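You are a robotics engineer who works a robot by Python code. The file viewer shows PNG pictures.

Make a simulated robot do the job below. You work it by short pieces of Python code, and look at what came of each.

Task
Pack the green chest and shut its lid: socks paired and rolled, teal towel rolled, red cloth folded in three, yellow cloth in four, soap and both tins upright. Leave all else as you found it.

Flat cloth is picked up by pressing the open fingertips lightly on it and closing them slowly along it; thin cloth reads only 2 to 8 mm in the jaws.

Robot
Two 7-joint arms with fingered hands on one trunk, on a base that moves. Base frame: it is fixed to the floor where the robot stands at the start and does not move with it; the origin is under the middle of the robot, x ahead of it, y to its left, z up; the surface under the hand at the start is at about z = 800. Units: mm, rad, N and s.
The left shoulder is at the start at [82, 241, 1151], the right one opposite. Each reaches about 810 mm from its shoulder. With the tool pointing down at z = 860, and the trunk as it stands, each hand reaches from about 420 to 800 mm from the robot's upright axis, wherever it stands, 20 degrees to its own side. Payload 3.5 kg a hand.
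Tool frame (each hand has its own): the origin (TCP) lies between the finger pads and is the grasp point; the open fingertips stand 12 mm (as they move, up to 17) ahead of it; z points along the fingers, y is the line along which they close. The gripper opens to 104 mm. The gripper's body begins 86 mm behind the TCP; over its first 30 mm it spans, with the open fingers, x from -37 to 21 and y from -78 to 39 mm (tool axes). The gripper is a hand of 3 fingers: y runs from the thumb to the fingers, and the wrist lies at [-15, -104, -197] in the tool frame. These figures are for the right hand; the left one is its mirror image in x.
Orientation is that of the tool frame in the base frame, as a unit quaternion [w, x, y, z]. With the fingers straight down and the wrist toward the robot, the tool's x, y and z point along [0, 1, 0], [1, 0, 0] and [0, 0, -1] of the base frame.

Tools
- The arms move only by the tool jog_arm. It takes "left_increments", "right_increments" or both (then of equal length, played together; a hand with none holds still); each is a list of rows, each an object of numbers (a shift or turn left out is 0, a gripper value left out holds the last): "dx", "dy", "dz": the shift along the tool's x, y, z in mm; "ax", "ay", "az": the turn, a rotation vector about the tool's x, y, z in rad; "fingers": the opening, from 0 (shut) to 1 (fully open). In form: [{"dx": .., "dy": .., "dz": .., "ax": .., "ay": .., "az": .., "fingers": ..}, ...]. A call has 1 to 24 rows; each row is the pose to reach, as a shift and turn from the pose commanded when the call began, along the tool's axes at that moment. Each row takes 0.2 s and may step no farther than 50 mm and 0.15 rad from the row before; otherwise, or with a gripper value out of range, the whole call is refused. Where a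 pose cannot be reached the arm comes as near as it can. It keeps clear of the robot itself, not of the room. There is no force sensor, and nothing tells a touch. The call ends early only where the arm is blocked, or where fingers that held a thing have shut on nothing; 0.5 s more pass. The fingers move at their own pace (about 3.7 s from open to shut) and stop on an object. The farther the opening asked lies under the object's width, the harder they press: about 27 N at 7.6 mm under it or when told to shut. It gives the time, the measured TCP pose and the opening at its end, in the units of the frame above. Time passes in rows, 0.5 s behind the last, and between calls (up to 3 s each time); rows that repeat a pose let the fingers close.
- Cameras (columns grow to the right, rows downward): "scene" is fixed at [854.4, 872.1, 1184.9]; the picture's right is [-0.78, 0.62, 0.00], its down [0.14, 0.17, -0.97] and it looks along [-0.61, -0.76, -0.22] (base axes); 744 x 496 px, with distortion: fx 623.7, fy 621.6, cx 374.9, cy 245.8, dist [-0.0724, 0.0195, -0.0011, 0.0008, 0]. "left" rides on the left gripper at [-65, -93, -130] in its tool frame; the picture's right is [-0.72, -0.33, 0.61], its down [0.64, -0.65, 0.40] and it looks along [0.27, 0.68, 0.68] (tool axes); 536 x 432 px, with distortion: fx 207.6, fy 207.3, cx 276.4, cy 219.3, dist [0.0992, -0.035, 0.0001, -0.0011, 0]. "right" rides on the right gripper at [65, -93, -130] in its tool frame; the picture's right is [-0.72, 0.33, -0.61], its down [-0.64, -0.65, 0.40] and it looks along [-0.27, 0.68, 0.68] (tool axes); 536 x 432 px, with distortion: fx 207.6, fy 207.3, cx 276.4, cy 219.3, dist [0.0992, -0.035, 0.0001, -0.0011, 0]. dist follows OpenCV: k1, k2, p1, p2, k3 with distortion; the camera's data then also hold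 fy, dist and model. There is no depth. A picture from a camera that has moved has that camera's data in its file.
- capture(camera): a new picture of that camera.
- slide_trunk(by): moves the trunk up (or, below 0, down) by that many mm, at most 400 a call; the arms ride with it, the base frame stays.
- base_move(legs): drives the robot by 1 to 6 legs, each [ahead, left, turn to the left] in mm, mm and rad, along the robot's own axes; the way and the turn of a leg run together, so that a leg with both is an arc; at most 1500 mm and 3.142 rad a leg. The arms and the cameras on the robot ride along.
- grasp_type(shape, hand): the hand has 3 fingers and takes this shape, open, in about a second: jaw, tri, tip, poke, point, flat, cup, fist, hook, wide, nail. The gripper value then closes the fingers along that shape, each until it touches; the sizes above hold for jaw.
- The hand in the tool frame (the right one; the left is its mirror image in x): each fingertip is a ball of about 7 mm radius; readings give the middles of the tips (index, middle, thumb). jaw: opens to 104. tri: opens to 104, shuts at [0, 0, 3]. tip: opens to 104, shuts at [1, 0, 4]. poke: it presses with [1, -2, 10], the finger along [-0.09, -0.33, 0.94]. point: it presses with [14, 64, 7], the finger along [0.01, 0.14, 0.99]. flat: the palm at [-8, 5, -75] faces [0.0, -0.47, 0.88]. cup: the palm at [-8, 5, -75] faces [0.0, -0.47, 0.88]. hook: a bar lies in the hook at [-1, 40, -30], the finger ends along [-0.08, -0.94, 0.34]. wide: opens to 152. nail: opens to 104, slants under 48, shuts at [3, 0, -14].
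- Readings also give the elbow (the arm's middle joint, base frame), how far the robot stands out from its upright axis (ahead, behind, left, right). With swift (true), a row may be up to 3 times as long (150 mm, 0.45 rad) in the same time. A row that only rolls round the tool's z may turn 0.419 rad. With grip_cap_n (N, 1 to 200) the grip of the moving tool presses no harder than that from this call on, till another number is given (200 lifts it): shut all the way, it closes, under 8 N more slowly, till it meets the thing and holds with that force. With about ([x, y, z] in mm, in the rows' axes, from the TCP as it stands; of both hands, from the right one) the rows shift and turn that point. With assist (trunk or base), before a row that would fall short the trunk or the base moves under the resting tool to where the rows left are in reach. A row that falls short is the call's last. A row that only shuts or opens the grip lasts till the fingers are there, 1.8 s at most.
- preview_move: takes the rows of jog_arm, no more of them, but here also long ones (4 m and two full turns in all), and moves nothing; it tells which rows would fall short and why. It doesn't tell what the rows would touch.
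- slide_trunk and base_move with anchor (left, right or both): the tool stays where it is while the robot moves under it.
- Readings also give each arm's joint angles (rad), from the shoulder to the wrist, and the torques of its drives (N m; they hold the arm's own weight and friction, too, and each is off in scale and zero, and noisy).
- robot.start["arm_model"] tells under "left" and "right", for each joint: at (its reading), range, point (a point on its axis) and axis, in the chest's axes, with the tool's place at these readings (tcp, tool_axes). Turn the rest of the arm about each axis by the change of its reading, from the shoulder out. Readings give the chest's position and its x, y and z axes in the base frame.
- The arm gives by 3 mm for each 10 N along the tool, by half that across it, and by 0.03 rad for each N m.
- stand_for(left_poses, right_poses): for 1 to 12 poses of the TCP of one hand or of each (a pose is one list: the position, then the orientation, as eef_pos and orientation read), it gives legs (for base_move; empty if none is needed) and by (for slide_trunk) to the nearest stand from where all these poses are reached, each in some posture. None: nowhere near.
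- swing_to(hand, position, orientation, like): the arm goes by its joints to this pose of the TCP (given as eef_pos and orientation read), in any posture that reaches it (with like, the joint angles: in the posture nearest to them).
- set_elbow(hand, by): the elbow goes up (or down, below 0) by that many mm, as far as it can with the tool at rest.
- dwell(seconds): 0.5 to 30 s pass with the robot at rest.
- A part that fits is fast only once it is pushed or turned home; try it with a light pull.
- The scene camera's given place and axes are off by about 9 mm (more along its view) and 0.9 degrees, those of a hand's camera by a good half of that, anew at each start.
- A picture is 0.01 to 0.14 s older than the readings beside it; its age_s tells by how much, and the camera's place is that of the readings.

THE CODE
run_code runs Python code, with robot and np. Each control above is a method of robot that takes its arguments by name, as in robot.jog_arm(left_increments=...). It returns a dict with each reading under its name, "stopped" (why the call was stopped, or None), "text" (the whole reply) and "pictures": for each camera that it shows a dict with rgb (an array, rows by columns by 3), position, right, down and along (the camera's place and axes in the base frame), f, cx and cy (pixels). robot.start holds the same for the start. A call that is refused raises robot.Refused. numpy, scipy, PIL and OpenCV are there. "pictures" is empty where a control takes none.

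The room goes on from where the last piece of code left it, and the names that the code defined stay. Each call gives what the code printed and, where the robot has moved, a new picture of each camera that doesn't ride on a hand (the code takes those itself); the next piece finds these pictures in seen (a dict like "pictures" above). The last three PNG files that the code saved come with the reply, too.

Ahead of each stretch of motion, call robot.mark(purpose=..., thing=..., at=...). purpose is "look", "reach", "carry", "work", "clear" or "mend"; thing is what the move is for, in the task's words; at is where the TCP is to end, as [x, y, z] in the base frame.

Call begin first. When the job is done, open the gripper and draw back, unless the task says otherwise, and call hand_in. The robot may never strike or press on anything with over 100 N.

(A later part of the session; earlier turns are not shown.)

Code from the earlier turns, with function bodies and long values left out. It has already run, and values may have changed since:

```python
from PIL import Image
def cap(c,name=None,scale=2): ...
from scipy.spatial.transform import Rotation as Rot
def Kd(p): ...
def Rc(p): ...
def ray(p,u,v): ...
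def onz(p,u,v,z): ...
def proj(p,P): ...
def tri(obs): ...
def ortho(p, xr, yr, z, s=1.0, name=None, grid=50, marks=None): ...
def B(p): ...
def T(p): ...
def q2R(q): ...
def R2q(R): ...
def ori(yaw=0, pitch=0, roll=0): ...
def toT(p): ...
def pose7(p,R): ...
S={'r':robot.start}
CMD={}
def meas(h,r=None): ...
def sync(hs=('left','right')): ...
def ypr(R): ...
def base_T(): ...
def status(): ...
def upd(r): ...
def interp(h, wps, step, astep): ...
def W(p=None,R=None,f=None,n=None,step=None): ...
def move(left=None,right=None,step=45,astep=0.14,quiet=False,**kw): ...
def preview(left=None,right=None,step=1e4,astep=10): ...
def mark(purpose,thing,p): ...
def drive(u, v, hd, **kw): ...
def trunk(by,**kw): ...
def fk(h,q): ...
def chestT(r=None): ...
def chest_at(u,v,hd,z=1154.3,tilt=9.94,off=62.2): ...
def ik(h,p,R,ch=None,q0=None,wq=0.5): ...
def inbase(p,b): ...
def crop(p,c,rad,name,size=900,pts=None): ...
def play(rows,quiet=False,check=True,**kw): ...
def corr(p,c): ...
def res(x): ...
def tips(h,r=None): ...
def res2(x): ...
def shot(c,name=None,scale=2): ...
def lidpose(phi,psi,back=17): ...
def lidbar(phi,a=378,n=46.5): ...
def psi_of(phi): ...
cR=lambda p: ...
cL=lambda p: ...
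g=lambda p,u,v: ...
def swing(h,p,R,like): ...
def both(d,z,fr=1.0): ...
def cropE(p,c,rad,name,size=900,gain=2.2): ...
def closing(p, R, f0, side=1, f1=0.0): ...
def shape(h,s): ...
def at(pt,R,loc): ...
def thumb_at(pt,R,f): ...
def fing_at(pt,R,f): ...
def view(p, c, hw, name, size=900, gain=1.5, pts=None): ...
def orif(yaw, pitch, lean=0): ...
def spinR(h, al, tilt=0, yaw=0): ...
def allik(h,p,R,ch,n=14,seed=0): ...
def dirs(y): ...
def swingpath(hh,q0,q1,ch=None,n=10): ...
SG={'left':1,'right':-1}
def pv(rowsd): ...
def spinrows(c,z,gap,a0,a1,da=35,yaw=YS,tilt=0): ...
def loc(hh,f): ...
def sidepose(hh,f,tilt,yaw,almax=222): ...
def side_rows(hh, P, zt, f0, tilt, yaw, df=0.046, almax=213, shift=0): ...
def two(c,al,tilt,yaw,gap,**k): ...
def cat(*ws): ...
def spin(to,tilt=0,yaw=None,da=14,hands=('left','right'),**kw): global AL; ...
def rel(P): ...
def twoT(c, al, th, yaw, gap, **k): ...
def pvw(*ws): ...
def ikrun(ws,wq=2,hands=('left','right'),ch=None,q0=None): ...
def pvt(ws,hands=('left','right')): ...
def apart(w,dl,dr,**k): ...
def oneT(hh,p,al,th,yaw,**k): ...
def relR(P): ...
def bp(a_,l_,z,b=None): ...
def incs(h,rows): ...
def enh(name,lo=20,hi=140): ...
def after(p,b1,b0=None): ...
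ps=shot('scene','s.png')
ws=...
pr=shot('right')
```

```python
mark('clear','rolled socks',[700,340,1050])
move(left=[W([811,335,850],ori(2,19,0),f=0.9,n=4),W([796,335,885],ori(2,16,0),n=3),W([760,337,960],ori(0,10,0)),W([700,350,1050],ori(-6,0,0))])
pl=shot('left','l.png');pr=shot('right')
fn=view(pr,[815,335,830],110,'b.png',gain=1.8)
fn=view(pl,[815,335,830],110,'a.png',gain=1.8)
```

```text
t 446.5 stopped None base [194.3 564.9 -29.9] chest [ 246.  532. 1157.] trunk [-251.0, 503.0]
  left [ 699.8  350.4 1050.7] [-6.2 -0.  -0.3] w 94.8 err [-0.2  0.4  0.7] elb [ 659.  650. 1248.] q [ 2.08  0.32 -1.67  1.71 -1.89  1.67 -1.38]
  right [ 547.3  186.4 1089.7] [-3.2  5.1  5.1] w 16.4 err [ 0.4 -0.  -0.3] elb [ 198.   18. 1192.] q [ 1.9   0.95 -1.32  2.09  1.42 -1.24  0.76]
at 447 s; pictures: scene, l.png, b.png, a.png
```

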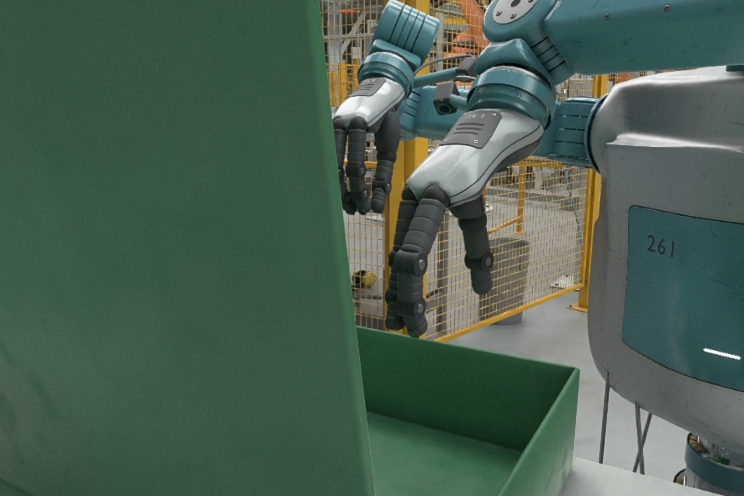

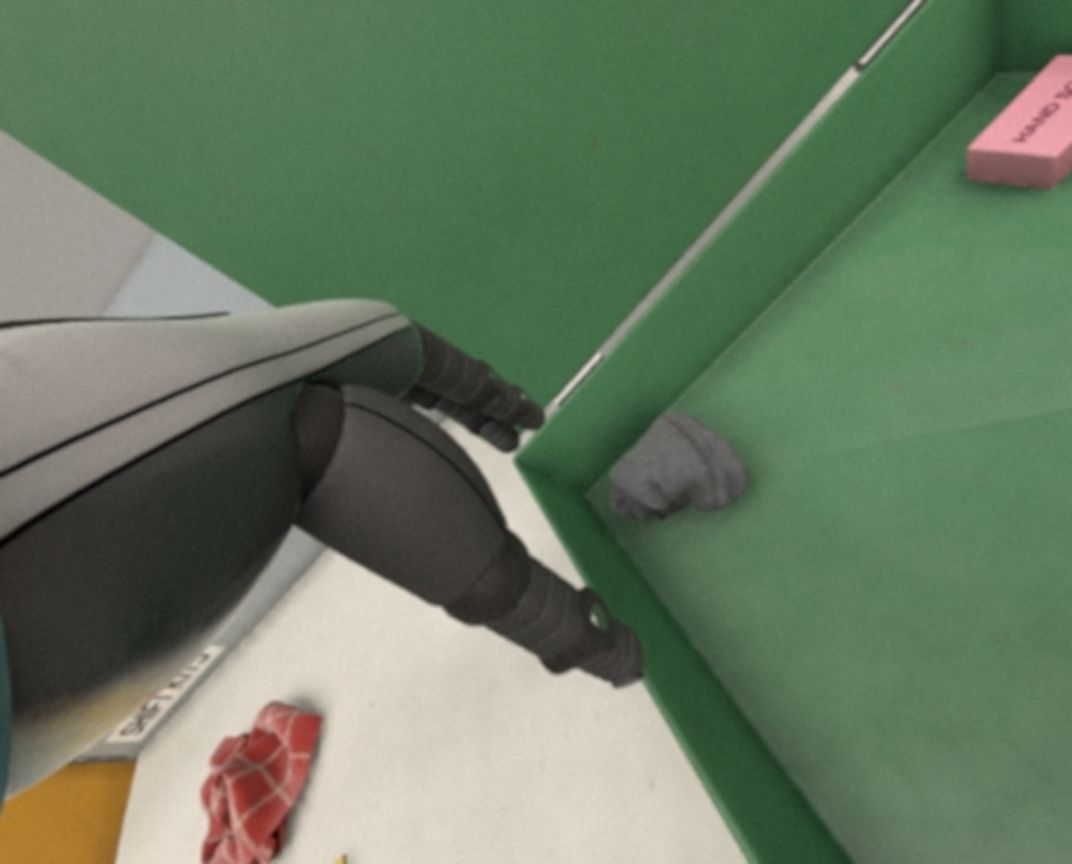

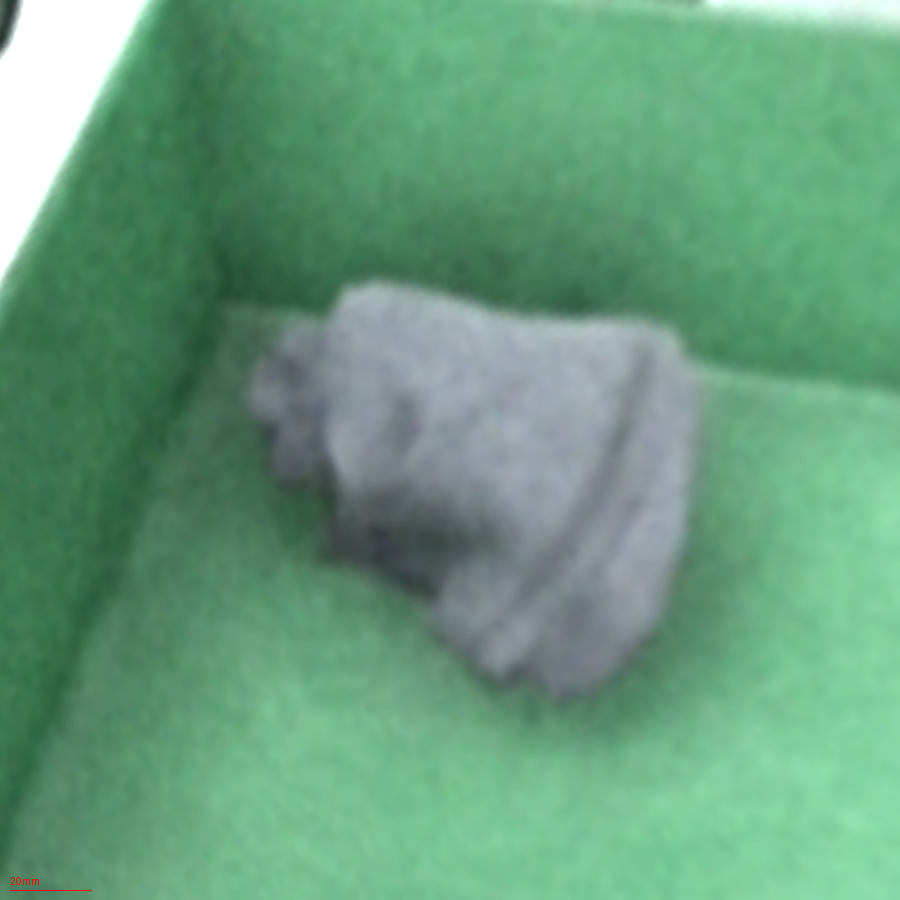

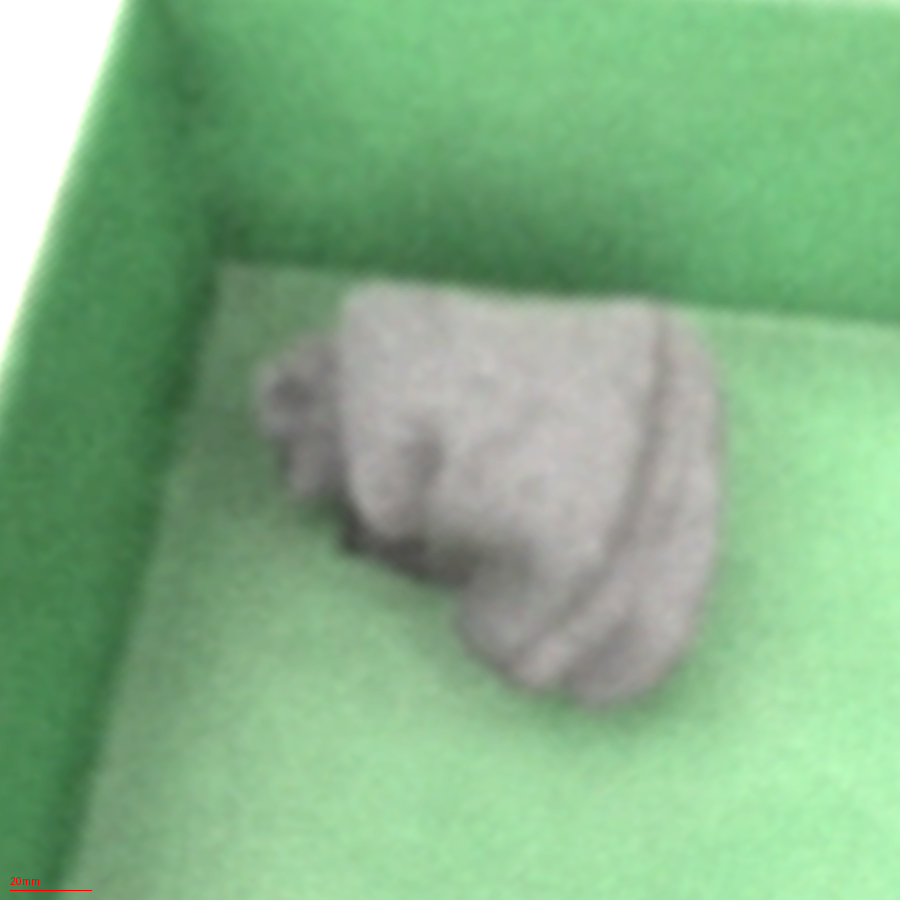

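```python
def foldR(h,pitch,conv,yaw=0,p0=58):
    # hand converging by conv at pitch p0, then turned as a whole about the fold axis
    R0=ori(-SG[h]*conv,p0,0)
    return Rot.from_euler('z',yaw,degrees=True).as_matrix()@Rot.from_euler('y',-(pitch-p0),degrees=True).as_matrix()@R0
for bu in (-30,20,60):
  for conv in (15,):
    ch=chest_at(bu,992,0,1156,9.7,60.5);print('base',bu,conv)
    ws=[{h:W([u,992+SG[h]*122,z],foldR(h,pt,conv)) for h in SG} for u,z,pt in[(520,950,15),(510,812,30),(450,812,35),(425,800,58),(470,880,40),(550,920,20),(630,890,0),(680,820,-12)]]
    ikrun(ws,hands=('left',),ch=ch,q0={'left':[1.3,0.8,-1.2,2.0,1.3,-1.2,0.8]})
print(onz(ps,640,470,0).round(),ps['position'])
```

```text
base -30 15
left [ 1.22  0.8  -1.12  2.13  0.56 -1.2   1.16] 0.0 elb [ 254. 1432. 1050.] wr [ 377. 1186. 1106.] cam [ 388. 1093. 1059.]
left [ 0.75  0.77 -1.19  1.99 -0.3  -0.86  1.44] 0.1 elb [ 188. 1424.  962.] wr [ 331. 1186.  925.] cam [ 354. 1093.  883.]
left [ 0.57  0.83 -1.2   2.15 -0.59 -0.94  1.54] 0.0 elb [ 147. 1438.  952.] wr [ 262. 1186.  909.] cam [ 289. 1093.  870.]
left [ 0.49  0.78 -1.4   1.93 -1.4  -1.08  2.01] 0.0 elb [ 127. 1426.  932.] wr [ 214. 1186.  816.] cam [ 254. 1093.  790.]
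left [ 0.85  0.9  -1.37  2.27 -0.52 -1.06  1.59] 0.1 elb [ 188. 1450.  993.] wr [ 274. 1186.  960.] cam [ 304. 1093.  923.]
left [ 1.25  0.8  -1.28  2.02  0.39 -1.02  1.26] 0.1 elb [ 257. 1430. 1051.] wr [ 393. 1186. 1062.] cam [ 409. 1093. 1017.]
left [ 1.36  0.51 -1.2   1.35  0.96 -1.02  0.75] 0.1 elb [ 311. 1357. 1061.] wr [ 532. 1186. 1077.] cam [ 531. 1093. 1030.]
left [ 1.46  0.01 -1.02  0.22  1.2  -0.93  0.05] 4.2 elb [ 345. 1211. 1084.] wr [ 617. 1186. 1024.] cam [ 612. 1093.  977.]
base 20 15
left [ 1.16  0.86 -1.11  2.32  0.51 -1.3   1.25] 0.0 elb [ 288. 1445. 1046.] wr [ 377. 1186. 1106.] cam [ 388. 1093. 1059.]
left [ 0.72  0.85 -1.28  2.15 -0.41 -0.97  1.53] 0.1 elb [ 222. 1440.  969.] wr [ 331. 1186.  925.] cam [ 354. 1093.  883.]
left [ 0.55  0.9  -1.34  2.28 -0.72 -1.06  1.62] 0.0 elb [ 185. 1450.  960.] wr [ 262. 1186.  909.] cam [ 289. 1093.  870.]
left [ 0.46  0.82 -1.53  2.02 -1.46 -1.22  1.98] 0.0 elb [ 166. 1434.  936.] wr [ 214. 1186.  816.] cam [ 254. 1093.  790.]
left [ 0.79  0.94 -1.44  2.4  -0.63 -1.18  1.6 ] 0.1 elb [ 220. 1459.  991.] wr [ 274. 1186.  960.] cam [ 304. 1093.  923.]
left [ 1.19  0.87 -1.29  2.22  0.31 -1.13  1.34] 0.1 elb [ 289. 1445. 1048.] wr [ 393. 1186. 1062.] cam [ 409. 1093. 1017.]
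left [ 1.32  0.64 -1.22  1.63  0.89 -1.08  0.92] 0.0 elb [ 341. 1390. 1057.] wr [ 532. 1186. 1077.] cam [ 531. 1093. 1030.]
left [ 1.32  0.35 -1.18  0.97  1.12 -1.03  0.51] 0.1 elb [ 373. 1310. 1045.] wr [ 623. 1186. 1024.] cam [ 612. 1093.  977.]
base 60 15
left [ 1.13  0.9  -1.12  2.47  0.47 -1.38  1.32] 0.0 elb [ 317. 1452. 1043.] wr [ 377. 1186. 1106.] cam [ 388. 1093. 1059.]
left [ 0.69  0.89 -1.37  2.26 -0.5  -1.06  1.59] 0.1 elb [ 251. 1450.  973.] wr [ 331. 1186.  925.] cam [ 354. 1093.  883.]
left [ 0.53  0.93 -1.45  2.36 -0.83 -1.16  1.66] 0.0 elb [ 215. 1457.  963.] wr [ 262. 1186.  909.] cam [ 289. 1093.  870.]
left [ 0.44  0.84 -1.63  2.06 -1.52 -1.32  1.96] 0.0 elb [ 197. 1438.  937.] wr [ 214. 1186.  816.] cam [ 254. 1093.  790.]
left [ 0.73  0.96 -1.52  2.49 -0.75 -1.26  1.6 ] 1.1 elb [ 246. 1463.  987.] wr [ 274. 1186.  959.] cam [ 304. 1093.  923.]
left [ 1.15  0.91 -1.3   2.37  0.25 -1.22  1.4 ] 0.1 elb [ 316. 1455. 1045.] wr [ 393. 1186. 1062.] cam [ 409. 1093. 1017.]
left [ 1.29  0.72 -1.23  1.82  0.83 -1.13  1.04] 0.0 elb [ 365. 1410. 1054.] wr [ 532. 1186. 1077.] cam [ 531. 1093. 1030.]
left [ 1.28  0.48 -1.22  1.27  1.06 -1.06  0.7 ] 0.0 elb [ 395. 1349. 1037.] wr [ 623. 1186. 1024.] cam [ 612. 1093.  977.]
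[-946.  327.    0.] [1097.57937992  534.33084439 1187.36700107]
at 447 s; pictures: none, as the robot has not moved
```

```python
mark('reach','yellow cloth',after(meas('left')[0],(15,992,0)))
drive(15,992,0)
pl=shot('left','l.png');pr=shot('right','r.png')
q,e,_=ik('left',[540,1130,1020],foldR('left',12,15),None,[1.3,0.85,-1.15,2.25,0.7,-1.3,1.15]);print(q.round(2),e)
swingpath('left',S['r']['left_joint angles'],q)
ortho(pr,(400,850),(770,1220),800,2,'a.png')
```

```text
t 449.4 stopped None base [ 14.  994.5   0.3] chest [  76.  994. 1157.] trunk [-251.0, 503.0]
  left [ 559.9 1061.8 1050.1] [23.7 -0.  -0.3] w 94.8 err [0. 0. 0.] elb [ 375. 1302. 1248.] q [ 2.08  0.32 -1.67  1.71 -1.89  1.67 -1.38]
  right [ 508.8  843.8 1089.6] [26.7  5.1  5.1] w 16.4 err [0. 0. 0.] elb [ 290.  525. 1192.] q [ 1.9   0.95 -1.33  2.09  1.42 -1.24  0.76]
[ 1.4   0.86 -1.06  2.21  0.83 -1.34  1.15] 0.0003953898761268357
0.0 tcp [ 560. 1061. 1049.] cam [ 501.  965. 1180.] wr [ 458. 1034. 1247.] fing [ 615. 1085. 1049.]
0.1 tcp [ 507.  982. 1032.] cam [ 492.  957. 1203.] wr [ 456. 1049. 1240.] fing [ 557. 1004. 1007.]
0.2 tcp [ 458.  917. 1065.] cam [ 499.  970. 1224.] wr [ 454. 1065. 1233.] fing [ 492.  930. 1017.]
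0.3 tcp [ 436.  880. 1131.] cam [ 514.  998. 1229.] wr [ 451. 1082. 1226.] fing [ 445.  876. 1071.]
0.4 tcp [ 450.  876. 1200.] cam [ 526. 1030. 1212.] wr [ 447. 1099. 1219.] fing [ 433.  853. 1147.]
0.5 tcp [ 492.  901. 1246.] cam [ 523. 1057. 1180.] wr [ 443. 1117. 1213.] fing [ 459.  860. 1218.]
0.6 tcp [ 545.  944. 1254.] cam [ 502. 1075. 1149.] wr [ 437. 1134. 1206.] fing [ 513.  894. 1257.]
0.7 tcp [ 588.  994. 1222.] cam [ 471. 1084. 1131.] wr [ 431. 1152. 1200.] fing [ 574.  945. 1252.]
0.8 tcp [ 605. 1044. 1160.] cam [ 442. 1089. 1128.] wr [ 423. 1169. 1194.] fing [ 620. 1004. 1203.]
0.9 tcp [ 589. 1089. 1087.] cam [ 423. 1097. 1134.] wr [ 415. 1186. 1188.] fing [ 631. 1064. 1122.]
1.0 tcp [ 540. 1130. 1020.] cam [ 414. 1109. 1136.] wr [ 405. 1202. 1183.] fing [ 598. 1122. 1033.]
at 449 s; pictures: scene, l.png, r.png, a.png
```

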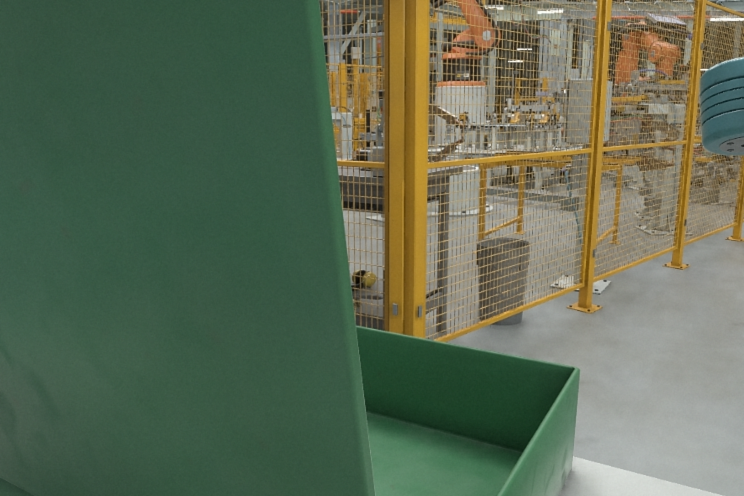

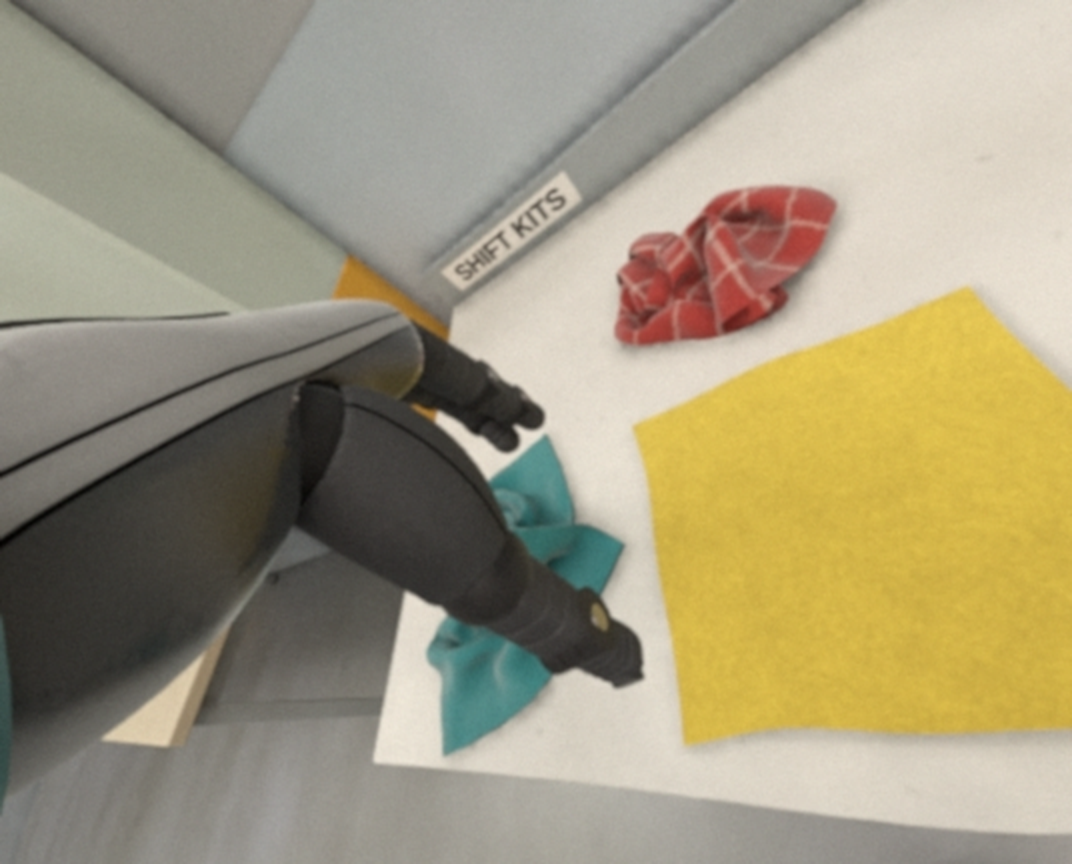

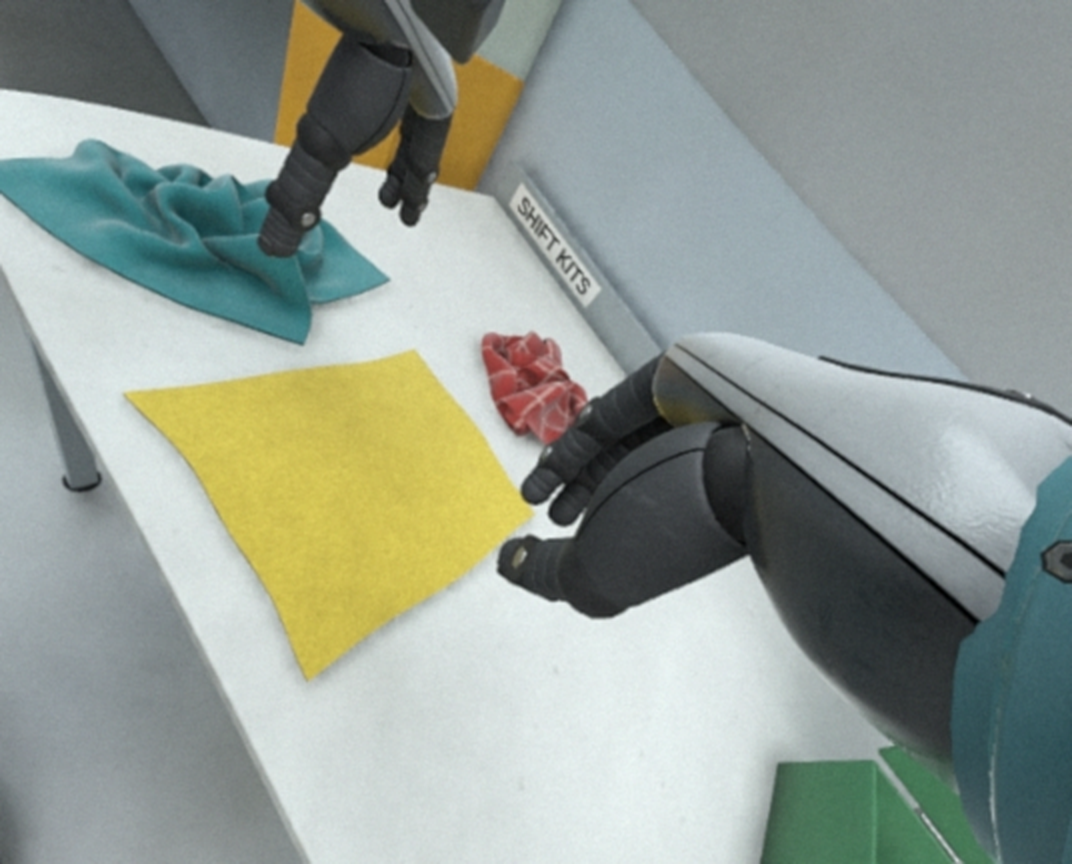

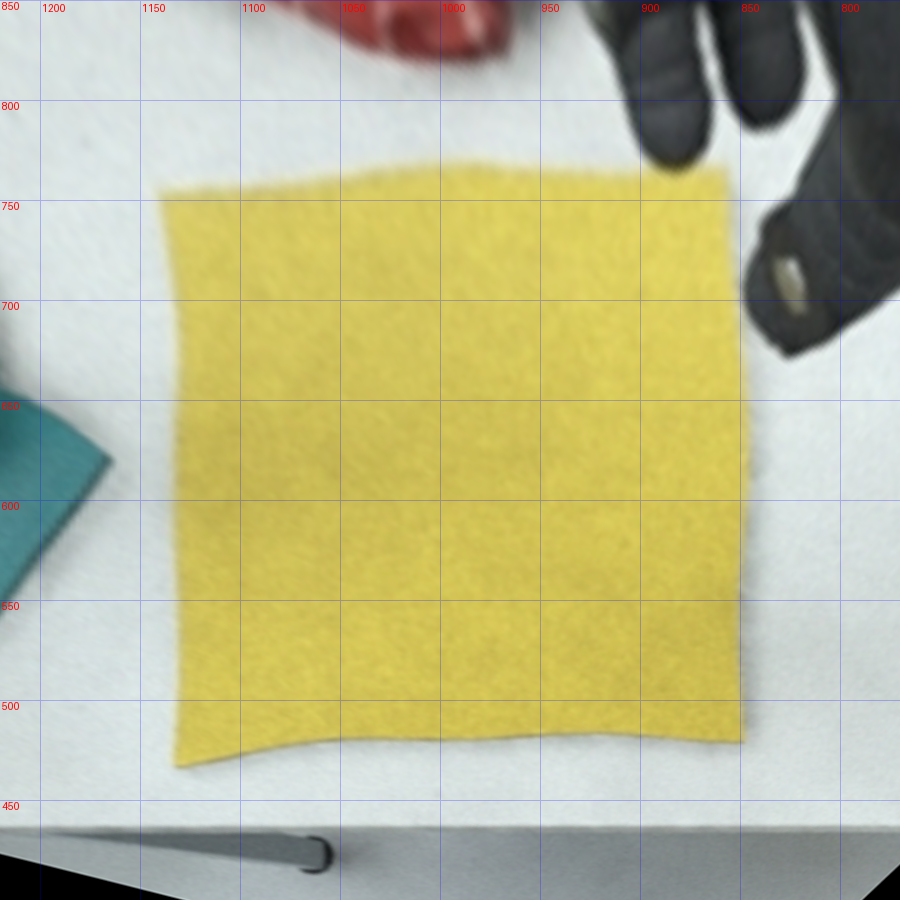

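```python
def pathpts(h,q0,q1,n=20,ch=None):
    c,C=ch or chestT();o=[]
    for t in np.linspace(0,1,n+1):
        a_,b_,pts=fk(h,np.array(q0)+(np.array(q1)-np.array(q0))*t);P=C@a_+c;Rr=C@b_
        o.append([P,P+Rr@[-65*SG[h],-93,-130],P+Rr@[0,60,0],P+Rr@[0,-60,0],P+Rr@[0,0,-100],C@pts[5]+c,C@(pts[5]+pts[3])/2+c,C@pts[3]+c])
    return np.array(o)
def devi(PP):
    a,b=PP[0,0],PP[-1,0];d=(b-a);t=np.clip((PP[:,0]-a)@d/(d@d),0,1);return np.linalg.norm(PP[:,0]-a-t[:,None]*d,axis=1).max()
def clear(PP,QQ): return np.linalg.norm(PP.reshape(-1,1,3)-QQ.reshape(1,-1,3),axis=2).min()
qL=np.array(S['r']['left_joint angles']);qR=np.array(S['r']['right_joint angles'])
qR2,e,_=ik('right',[510,870,880],foldR('right',28,15),None,[0.95,0.85,-1.25,2.25,0,-1.05,1.45]);print(qR2.round(2),e)
for p_,pt in[([510,1114,880],28),([510,1114,930],28),([560,1130,1000],50),([560,1150,1100],60),([600,1150,1150],70)]:
  for like in([0.95,0.85,-1.25,2.25,0,-1.05,1.45],[1.6,1.0,-1.7,2.1,0,-.6,1.2]):
    q,e,_=ik('left',p_,foldR('left',pt,15),None,like);PP=pathpts('left',qL,q)
    print(p_,pt,q.round(2),round(e,1),'dev',devi(PP).round(),'len',np.linalg.norm(np.diff(PP[:,0],axis=0),axis=1).sum().round(),'clr now',clear(PP,pathpts('right',qR,qR,1)).round(),'clr low',clear(PP,pathpts('right',qR2,qR2,1)).round(),'zmin',PP[:,:,2].min().round())
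```

```text
[ 0.91  0.9  -1.28  2.31 -0.13 -1.1   1.43] 0.0003848208604891398
[510, 1114, 880] 28 [ 0.91  0.89 -1.28  2.3  -0.13 -1.11  1.43] 0.0 dev 211.0 len 620.0 clr now 58.0 clr low 49.0 zmin 851.0
[510, 1114, 880] 28 [ 1.24  0.91 -1.65  2.3  -0.15 -1.14  1.67] 0.0 dev 193.0 len 538.0 clr now 71.0 clr low 53.0 zmin 851.0
[510, 1114, 930] 28 [ 1.02  0.9  -1.23  2.4   0.04 -1.21  1.37] 0.0 dev 225.0 len 660.0 clr now 56.0 clr low 57.0 zmin 901.0
[510, 1114, 930] 28 [ 1.39  0.93 -1.63  2.4   0.02 -1.2   1.63] 0.0 dev 202.0 len 565.0 clr now 64.0 clr low 64.0 zmin 901.0
[560, 1130, 1000] 50 [ 0.99  0.93 -1.17  2.33 -0.34 -1.03  1.44] 0.0 dev 201.0 len 583.0 clr now 59.0 clr low 57.0 zmin 954.0
[560, 1130, 1000] 50 [ 1.33  0.98 -1.56  2.33 -0.38 -1.11  1.67] 0.0 dev 178.0 len 508.0 clr now 66.0 clr low 62.0 zmin 954.0
[560, 1150, 1100] 60 [ 1.11  1.02 -1.06  2.43 -0.26 -1.02  1.4 ] 0.0 dev 209.0 len 597.0 clr now 67.0 clr low 81.0 zmin 990.0
[560, 1150, 1100] 60 [ 1.49  1.08 -1.49  2.43 -0.32 -1.08  1.63] 0.0 dev 180.0 len 520.0 clr now 79.0 clr low 90.0 zmin 989.0
[600, 1150, 1150] 70 [ 1.16  0.95 -1.02  2.27 -0.39 -0.9   1.42] 0.0 dev 203.0 len 584.0 clr now 58.0 clr low 89.0 zmin 997.0
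[600, 1150, 1150] 70 [ 1.5   1.02 -1.41  2.27 -0.45 -0.98  1.66] 0.0 dev 174.0 len 512.0 clr now 60.0 clr low 101.0 zmin 997.0
at 449 s; pictures: none, as the robot has not moved
```

```python
QQ=pathpts('right',qR,qR,1);QQ2=pathpts('right',qR2,qR2,1)
for p1,R1 in[([580,1150,1000],ori(10,10,0)),([600,1200,980],ori(0,20,0)),([620,1180,950],ori(0,25,0)),([620,1240,1000],ori(-10,20,0))]:
  q1,e1,_=ik('left',p1,R1,None,qL,wq=2)
  for p_,pt in[([510,1114,880],28),([540,1130,920],35)]:
    q,e,_=ik('left',p_,foldR('left',pt,15),None,[1.4,1.0,-1.6,2.1,0,-.9,1.4]);PP=pathpts('left',q1,q)
    print(p1,q1.round(2),round(e1,1),p_,pt,q.round(2),round(e,1),'dev',devi(PP).round(),'len',np.linalg.norm(np.diff(PP[:,0],axis=0),axis=1).sum().round(),'clr now',clear(PP,QQ).round(),'clr low',clear(PP,QQ2).round(),'zmin',PP[:,:,2].min().round())
for p_,pt in[([540,1200,930],35),([560,1250,950],35)]:
    q,e,_=ik('left',p_,foldR('left',pt,15),None,[1.4,1.0,-1.6,2.1,0,-.9,1.4]);PP=pathpts('left',qL,q)
    print(p_,pt,q.round(2),round(e,1),'dev',devi(PP).round(),'len',np.linalg.norm(np.diff(PP[:,0],axis=0),axis=1).sum().round(),'clr now',clear(PP,QQ).round(),'clr low',clear(PP,QQ2).round(),'zmin',PP[:,:,2].min().round())
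```

```text
[580, 1150, 1000] [ 2.01  0.67 -1.81  2.01 -2.24  1.4  -1.52] 0.0 [510, 1114, 880] 28 [ 1.2   0.91 -1.6   2.3  -0.15 -1.14  1.64] 0.0 dev 223.0 len 566.0 clr now 110.0 clr low 84.0 zmin 851.0
[580, 1150, 1000] [ 2.01  0.67 -1.81  2.01 -2.24  1.4  -1.52] 0.0 [540, 1130, 920] 35 [ 1.24  0.96 -1.56  2.29 -0.2  -1.07  1.64] 0.0 dev 220.0 len 546.0 clr now 108.0 clr low 92.0 zmin 885.0
[600, 1200, 980] [ 1.93  0.91 -1.88  2.09 -2.57  1.13 -1.62] 0.0 [510, 1114, 880] 28 [ 1.2   0.91 -1.6   2.3  -0.15 -1.14  1.64] 0.0 dev 203.0 len 553.0 clr now 134.0 clr low 112.0 zmin 851.0
[600, 1200, 980] [ 1.93  0.91 -1.88  2.09 -2.57  1.13 -1.62] 0.0 [540, 1130, 920] 35 [ 1.24  0.96 -1.56  2.29 -0.2  -1.07  1.64] 0.0 dev 190.0 len 529.0 clr now 131.0 clr low 125.0 zmin 885.0
[620, 1180, 950] [ 1.85  0.81 -1.95  2.03 -2.8   1.12 -1.45] 0.0 [510, 1114, 880] 28 [ 1.2   0.91 -1.6   2.3  -0.15 -1.14  1.64] 0.0 dev 192.0 len 565.0 clr now 136.0 clr low 96.0 zmin 851.0
[620, 1180, 950] [ 1.85  0.81 -1.95  2.03 -2.8   1.12 -1.45] 0.0 [540, 1130, 920] 35 [ 1.24  0.96 -1.56  2.29 -0.2  -1.07  1.64] 0.0 dev 182.0 len 543.0 clr now 131.0 clr low 109.0 zmin 885.0
[620, 1240, 1000] [ 1.95  1.06 -1.84  1.98 -2.39  0.81 -2.  ] 0.0 [510, 1114, 880] 28 [ 1.2   0.91 -1.6   2.3  -0.15 -1.14  1.64] 0.0 dev 193.0 len 511.0 clr now 147.0 clr low 173.0 zmin 851.0
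[620, 1240, 1000] [ 1.95  1.06 -1.84  1.98 -2.39  0.81 -2.  ] 0.0 [540, 1130, 920] 35 [ 1.24  0.96 -1.56  2.29 -0.2  -1.07  1.64] 0.0 dev 182.0 len 482.0 clr now 151.0 clr low 188.0 zmin 885.0
[540, 1200, 930] 35 [ 1.27  1.21 -1.56  2.31 -0.19 -0.84  1.68] 0.0 dev 135.0 len 469.0 clr now 103.0 clr low 97.0 zmin 895.0
[560, 1250, 950] 35 [ 1.35  1.33 -1.54  2.22 -0.09 -0.63  1.64] 0.0 dev 104.0 len 448.0 clr now 114.0 clr low 131.0 zmin 915.0
at 449 s; pictures: none, as the robot has not moved
```

```python
mark('reach','yellow cloth',[536,1105,850])
swing('left',[560,1250,950],foldR('left',35,15),[1.35,1.33,-1.54,2.22,-0.09,-0.63,1.64])
Rp={h:ori(-SG[h]*10,1.2,0) for h in SG}
move(left=[W([536,1105,850],Rp['left'],f=0.4,n=9)],right=[W([545,877,850],Rp['right'],f=0.4,n=9)],grip_cap_n=10)
pl=shot('left','l.png');pr=shot('right','r.png')
print(tips('left').round(1),tips('right').round(1))
```

```text
goal [ 1.35  1.33 -1.54  2.22 -0.09 -0.63  1.64] 0.0 path [[505.0, 989.0, 1010.0], [519.0, 997.0, 1046.0], [567.0, 1099.0, 1030.0]]
t 453.7 stopped None base [ 13.7 995.1   0.3] chest [  75.  995. 1157.] trunk [-251.0, 503.0]
  left [ 560.2 1250.2  949.7] [-9.6 35.5 -7.2] w 94.8 err [0. 0. 0.] elb [ 186. 1521. 1111.] q [ 1.27  1.33 -1.45  2.22 -0.06 -0.63  1.61]
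  right [ 508.3  845.  1089.9] [26.7  5.1  5. ] w 16.4 err [-0.5  1.2  0.3] elb [ 289.  525. 1192.] q [ 1.9   0.95 -1.32  2.09  1.42 -1.24  0.76]
t 456.6 stopped None base [ 13.7 995.1   0.3] chest [  75.  995. 1156.] trunk [-251.0, 503.0]
  left [ 535.  1104.4  850.5] [-10.3   1.3   0.1] w 41.7 err [-1.  -0.6  0.5] elb [ 337. 1401. 1078.] q [ 1.44  0.67 -1.58  1.98  0.63 -1.25  1.28]
  right [545.2 876.6 850.7] [ 9.9  1.3 -0.3] w 40.2 err [ 0.2 -0.4  0.7] elb [ 339.  587. 1088.] q [ 1.49  0.68 -1.63  1.95  0.66 -1.2   1.28]
[[ 561.2 1093.5  847.3]
 [ 565.1 1110.3  847.4]
 [ 506.6 1109.3  847. ]] [[571.  886.9 847.6]
 [575.4 870.7 847.4]
 [517.9 871.8 847.4]]
at 457 s; pictures: scene, l.png, r.png
```

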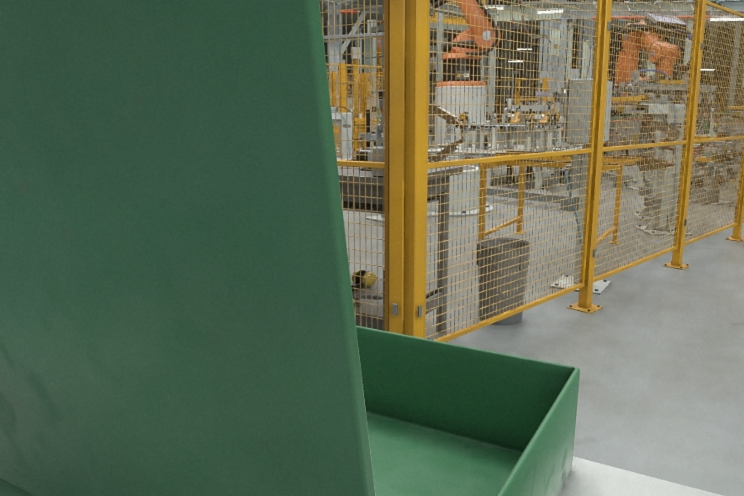

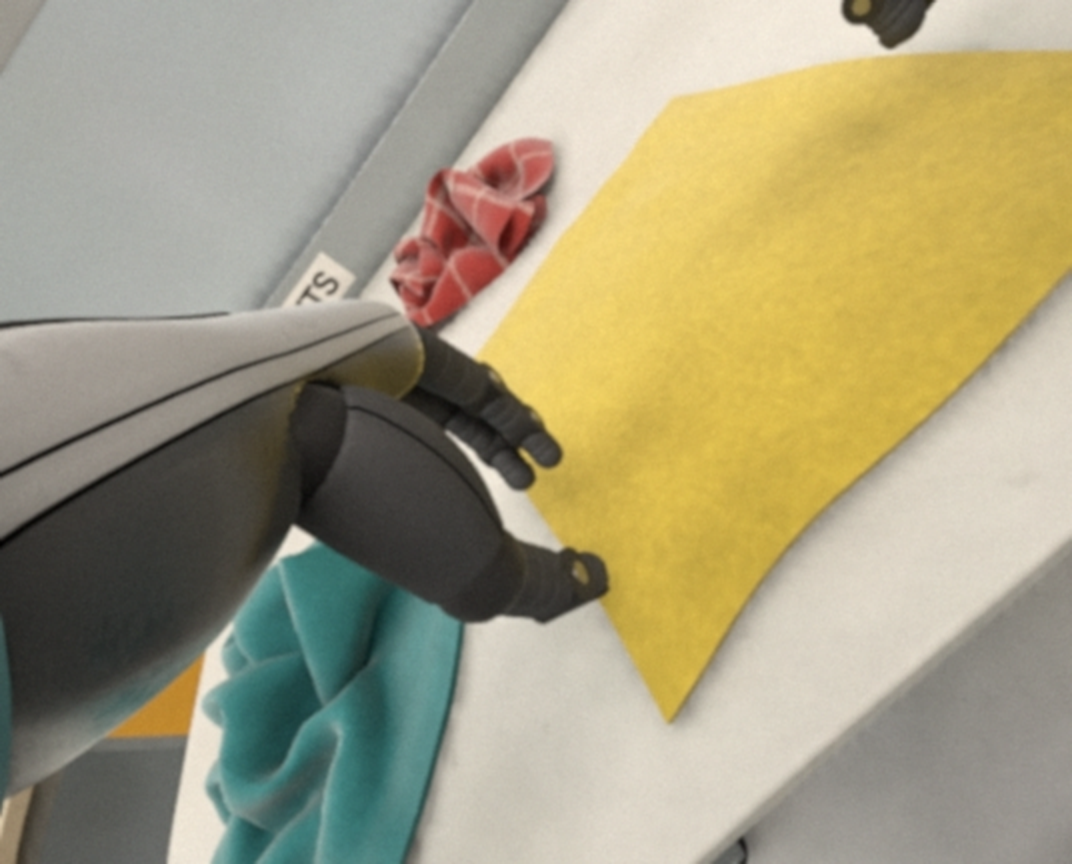

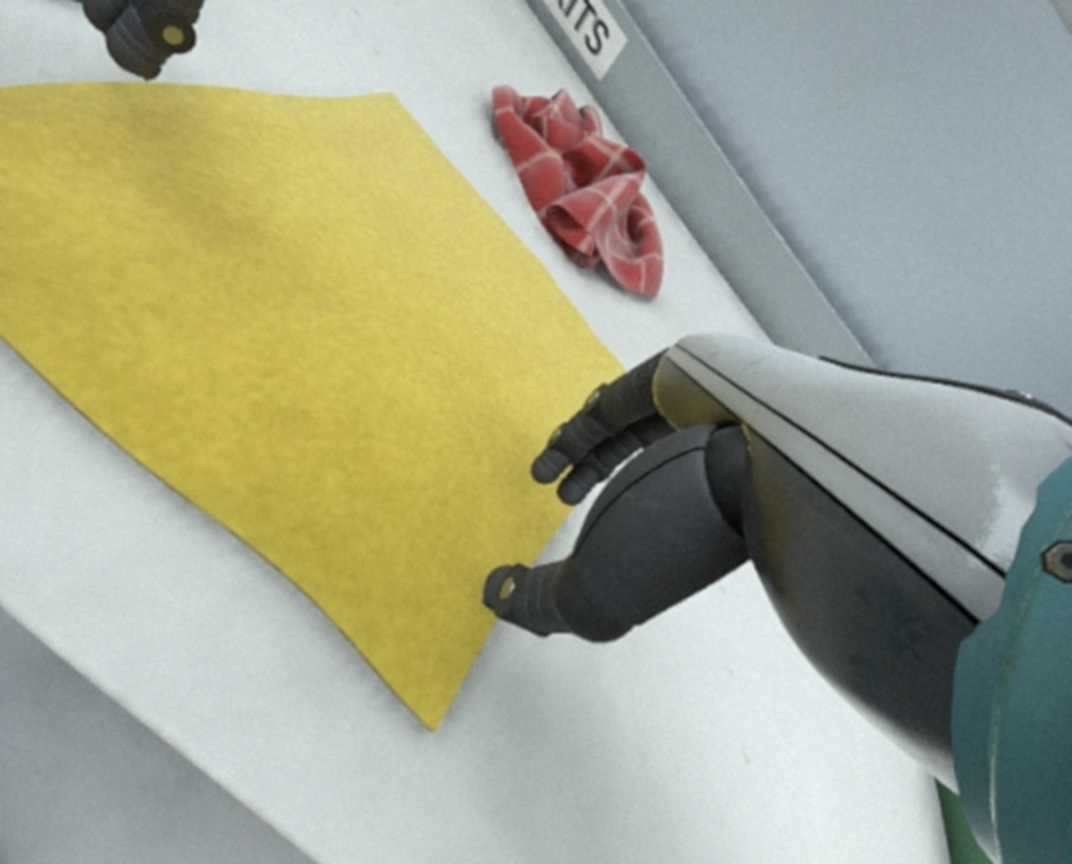

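```python
def both(pl,pr,xr,yr,z,s,name,vs=None,marks=None,grid=50):
    a=ortho(pl,xr,yr,z,s);b=ortho(pr,xr,yr,z,s)
    ortho(pl,xr,yr,z,s,'_a.png',marks=marks,grid=grid);ortho(pr,xr,yr,z,s,'_b.png',marks=marks,grid=grid)
    A=Image.open('_a.png');Bb=Image.open('_b.png');I=Image.new('RGB',(A.width*2+6,A.height));I.paste(A,(0,0));I.paste(Bb,(A.width+6,0));I.save(name)
    import os;os.remove('_a.png');os.remove('_b.png')
mark('work','yellow cloth',[475,1105,812])
move(left=[W([536,1105,820],n=2),W([536,1105,811.8],n=3),W(n=1),W([475,1105,811.8],n=7)],right=[W([545,877,820],n=2),W([545,877,811.8],n=3),W(n=1),W([475,877,811.8],n=7)])
pl=shot('left','l.png');pr=shot('right','r.png')
print(tips('left').round(1),tips('right').round(1))
both(pl,pr,(380,780),(800,1180),802,1.8,'a.png')
```

```text
t 459.7 stopped None base [ 13.7 995.    0.3] chest [  75.  995. 1157.] trunk [-251.0, 503.0]
  left [ 475.4 1104.1  814.6] [-10.3   1.4  -0. ] w 42.1 err [ 0.4 -0.9  2.8] elb [ 322. 1410. 1054.] q [ 1.34  0.71 -1.66  2.15  0.45 -1.31  1.44]
  right [475.5 877.1 814.7] [10.   1.4 -0.3] w 41.7 err [0.5 0.1 2.9] elb [ 319.  574. 1060.] q [ 1.36  0.73 -1.68  2.16  0.46 -1.3   1.44]
[[ 501.6 1093.3  811.5]
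 [ 504.4 1110.   812. ]
 [ 447.  1109.1  811.1]] [[501.6 888.1 810.9]
 [505.8 871.2 811.4]
 [446.9 871.7 811.6]]
at 460 s; pictures: scene, l.png, r.png, a.png
```

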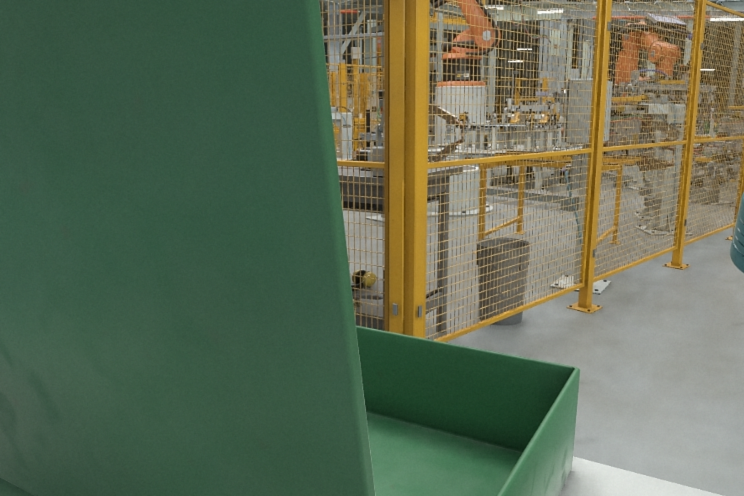

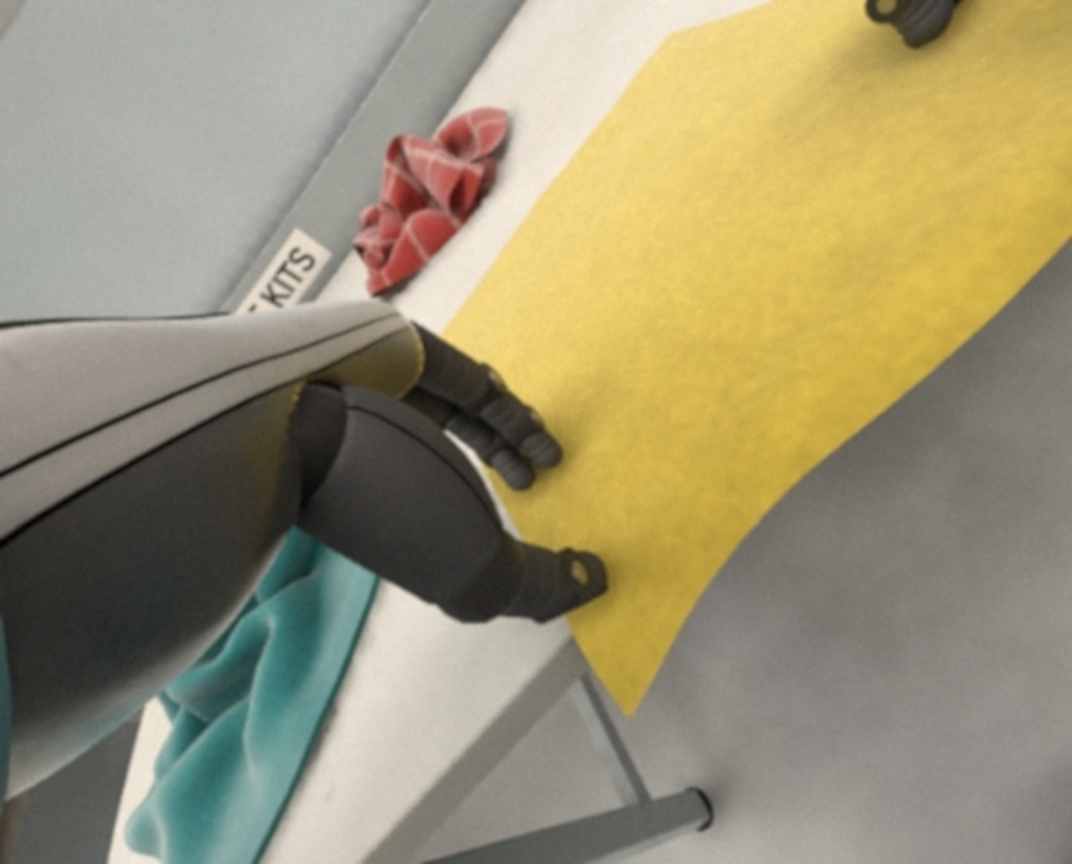

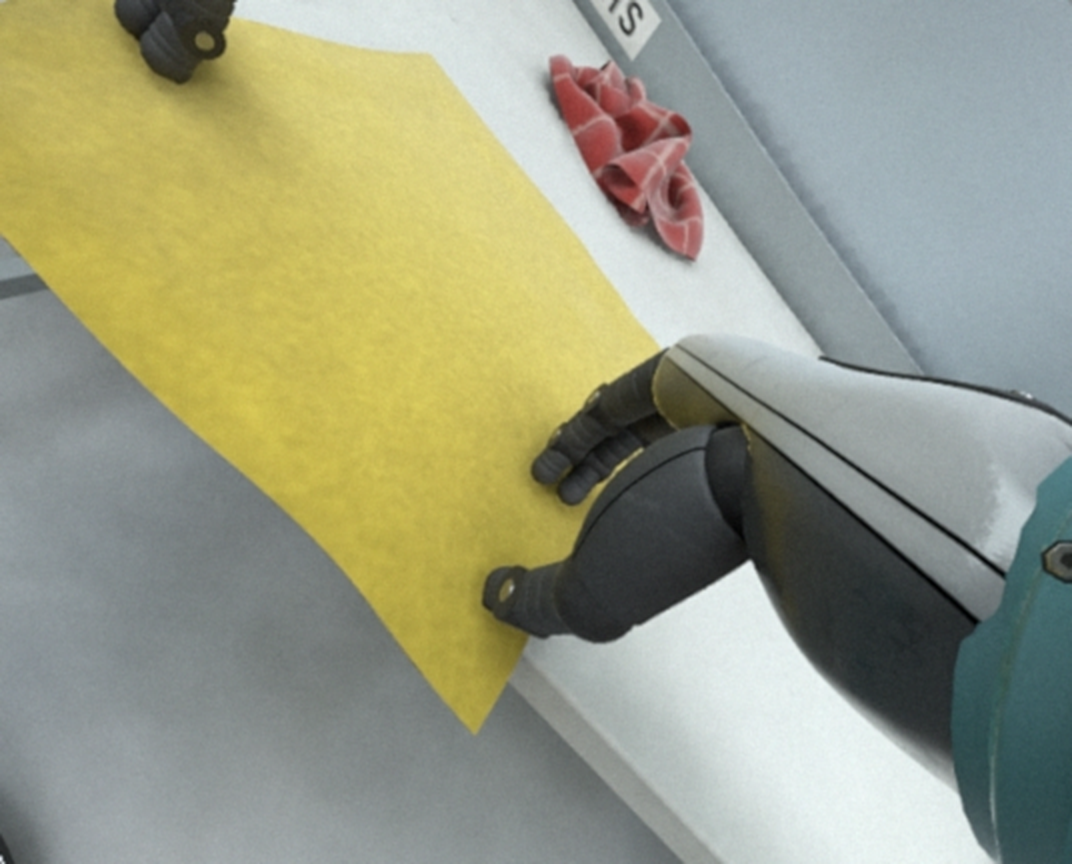

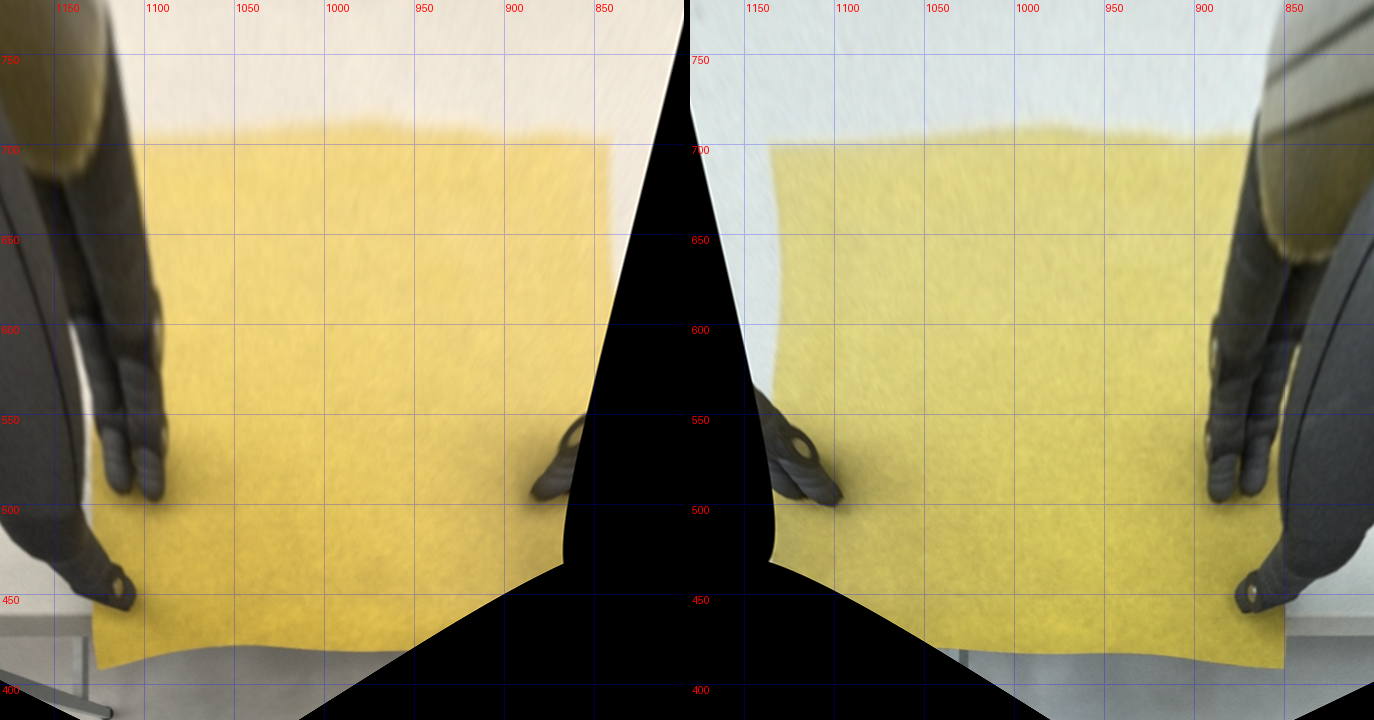

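```python
def pair(rows,vs,conv=15,yaw=0):
    # rows: (u,z,pitch,dict)
    return {h:[W([u,vs[h],z],foldR(h,pt,conv,yaw),**k) for u,z,pt,k in rows] for h in SG}
VS={'left':1108,'right':872}
mark('reach','yellow cloth',[432,1108,803])
a_=pair([(410,845,32,dict(n=4)),(385,825,52,dict(n=3)),(392,803,62,dict(n=2)),(432,803,62,dict(n=4))],VS)
for h in SG: a_[h]=[W(CMD[h][0]+[-2,0,22],n=2)]+a_[h]
move(**a_)
pl=shot('left','l.png');pr=shot('right','r.png')
print(tips('left').round(1),tips('right').round(1))
```

```text
t 463.3 stopped None base [ 13.7 995.    0.3] chest [  75.  995. 1157.] trunk [-251.0, 503.0]
  left [ 431.7 1107.9  803.2] [-16.4  61.7   1.8] w 41.3 err [-0.3 -0.1  0.2] elb [ 236. 1416.  955.] q [ 0.83  0.73 -1.97  1.95 -1.35 -1.51  2.05]
  right [432.  871.5 803.6] [17.1 61.7 -2.5] w 41.7 err [ 0.  -0.5  0.6] elb [234. 567. 960.] q [ 0.84  0.75 -1.98  1.95 -1.36 -1.51  2.06]
[[ 446.  1097.5  825.6]
 [ 450.9 1113.6  827. ]
 [ 420.9 1110.9  776.4]] [[446.  881.8 825.4]
 [451.3 865.7 827.2]
 [420.9 867.6 776.8]]
at 463 s; pictures: scene, l.png, r.png
```

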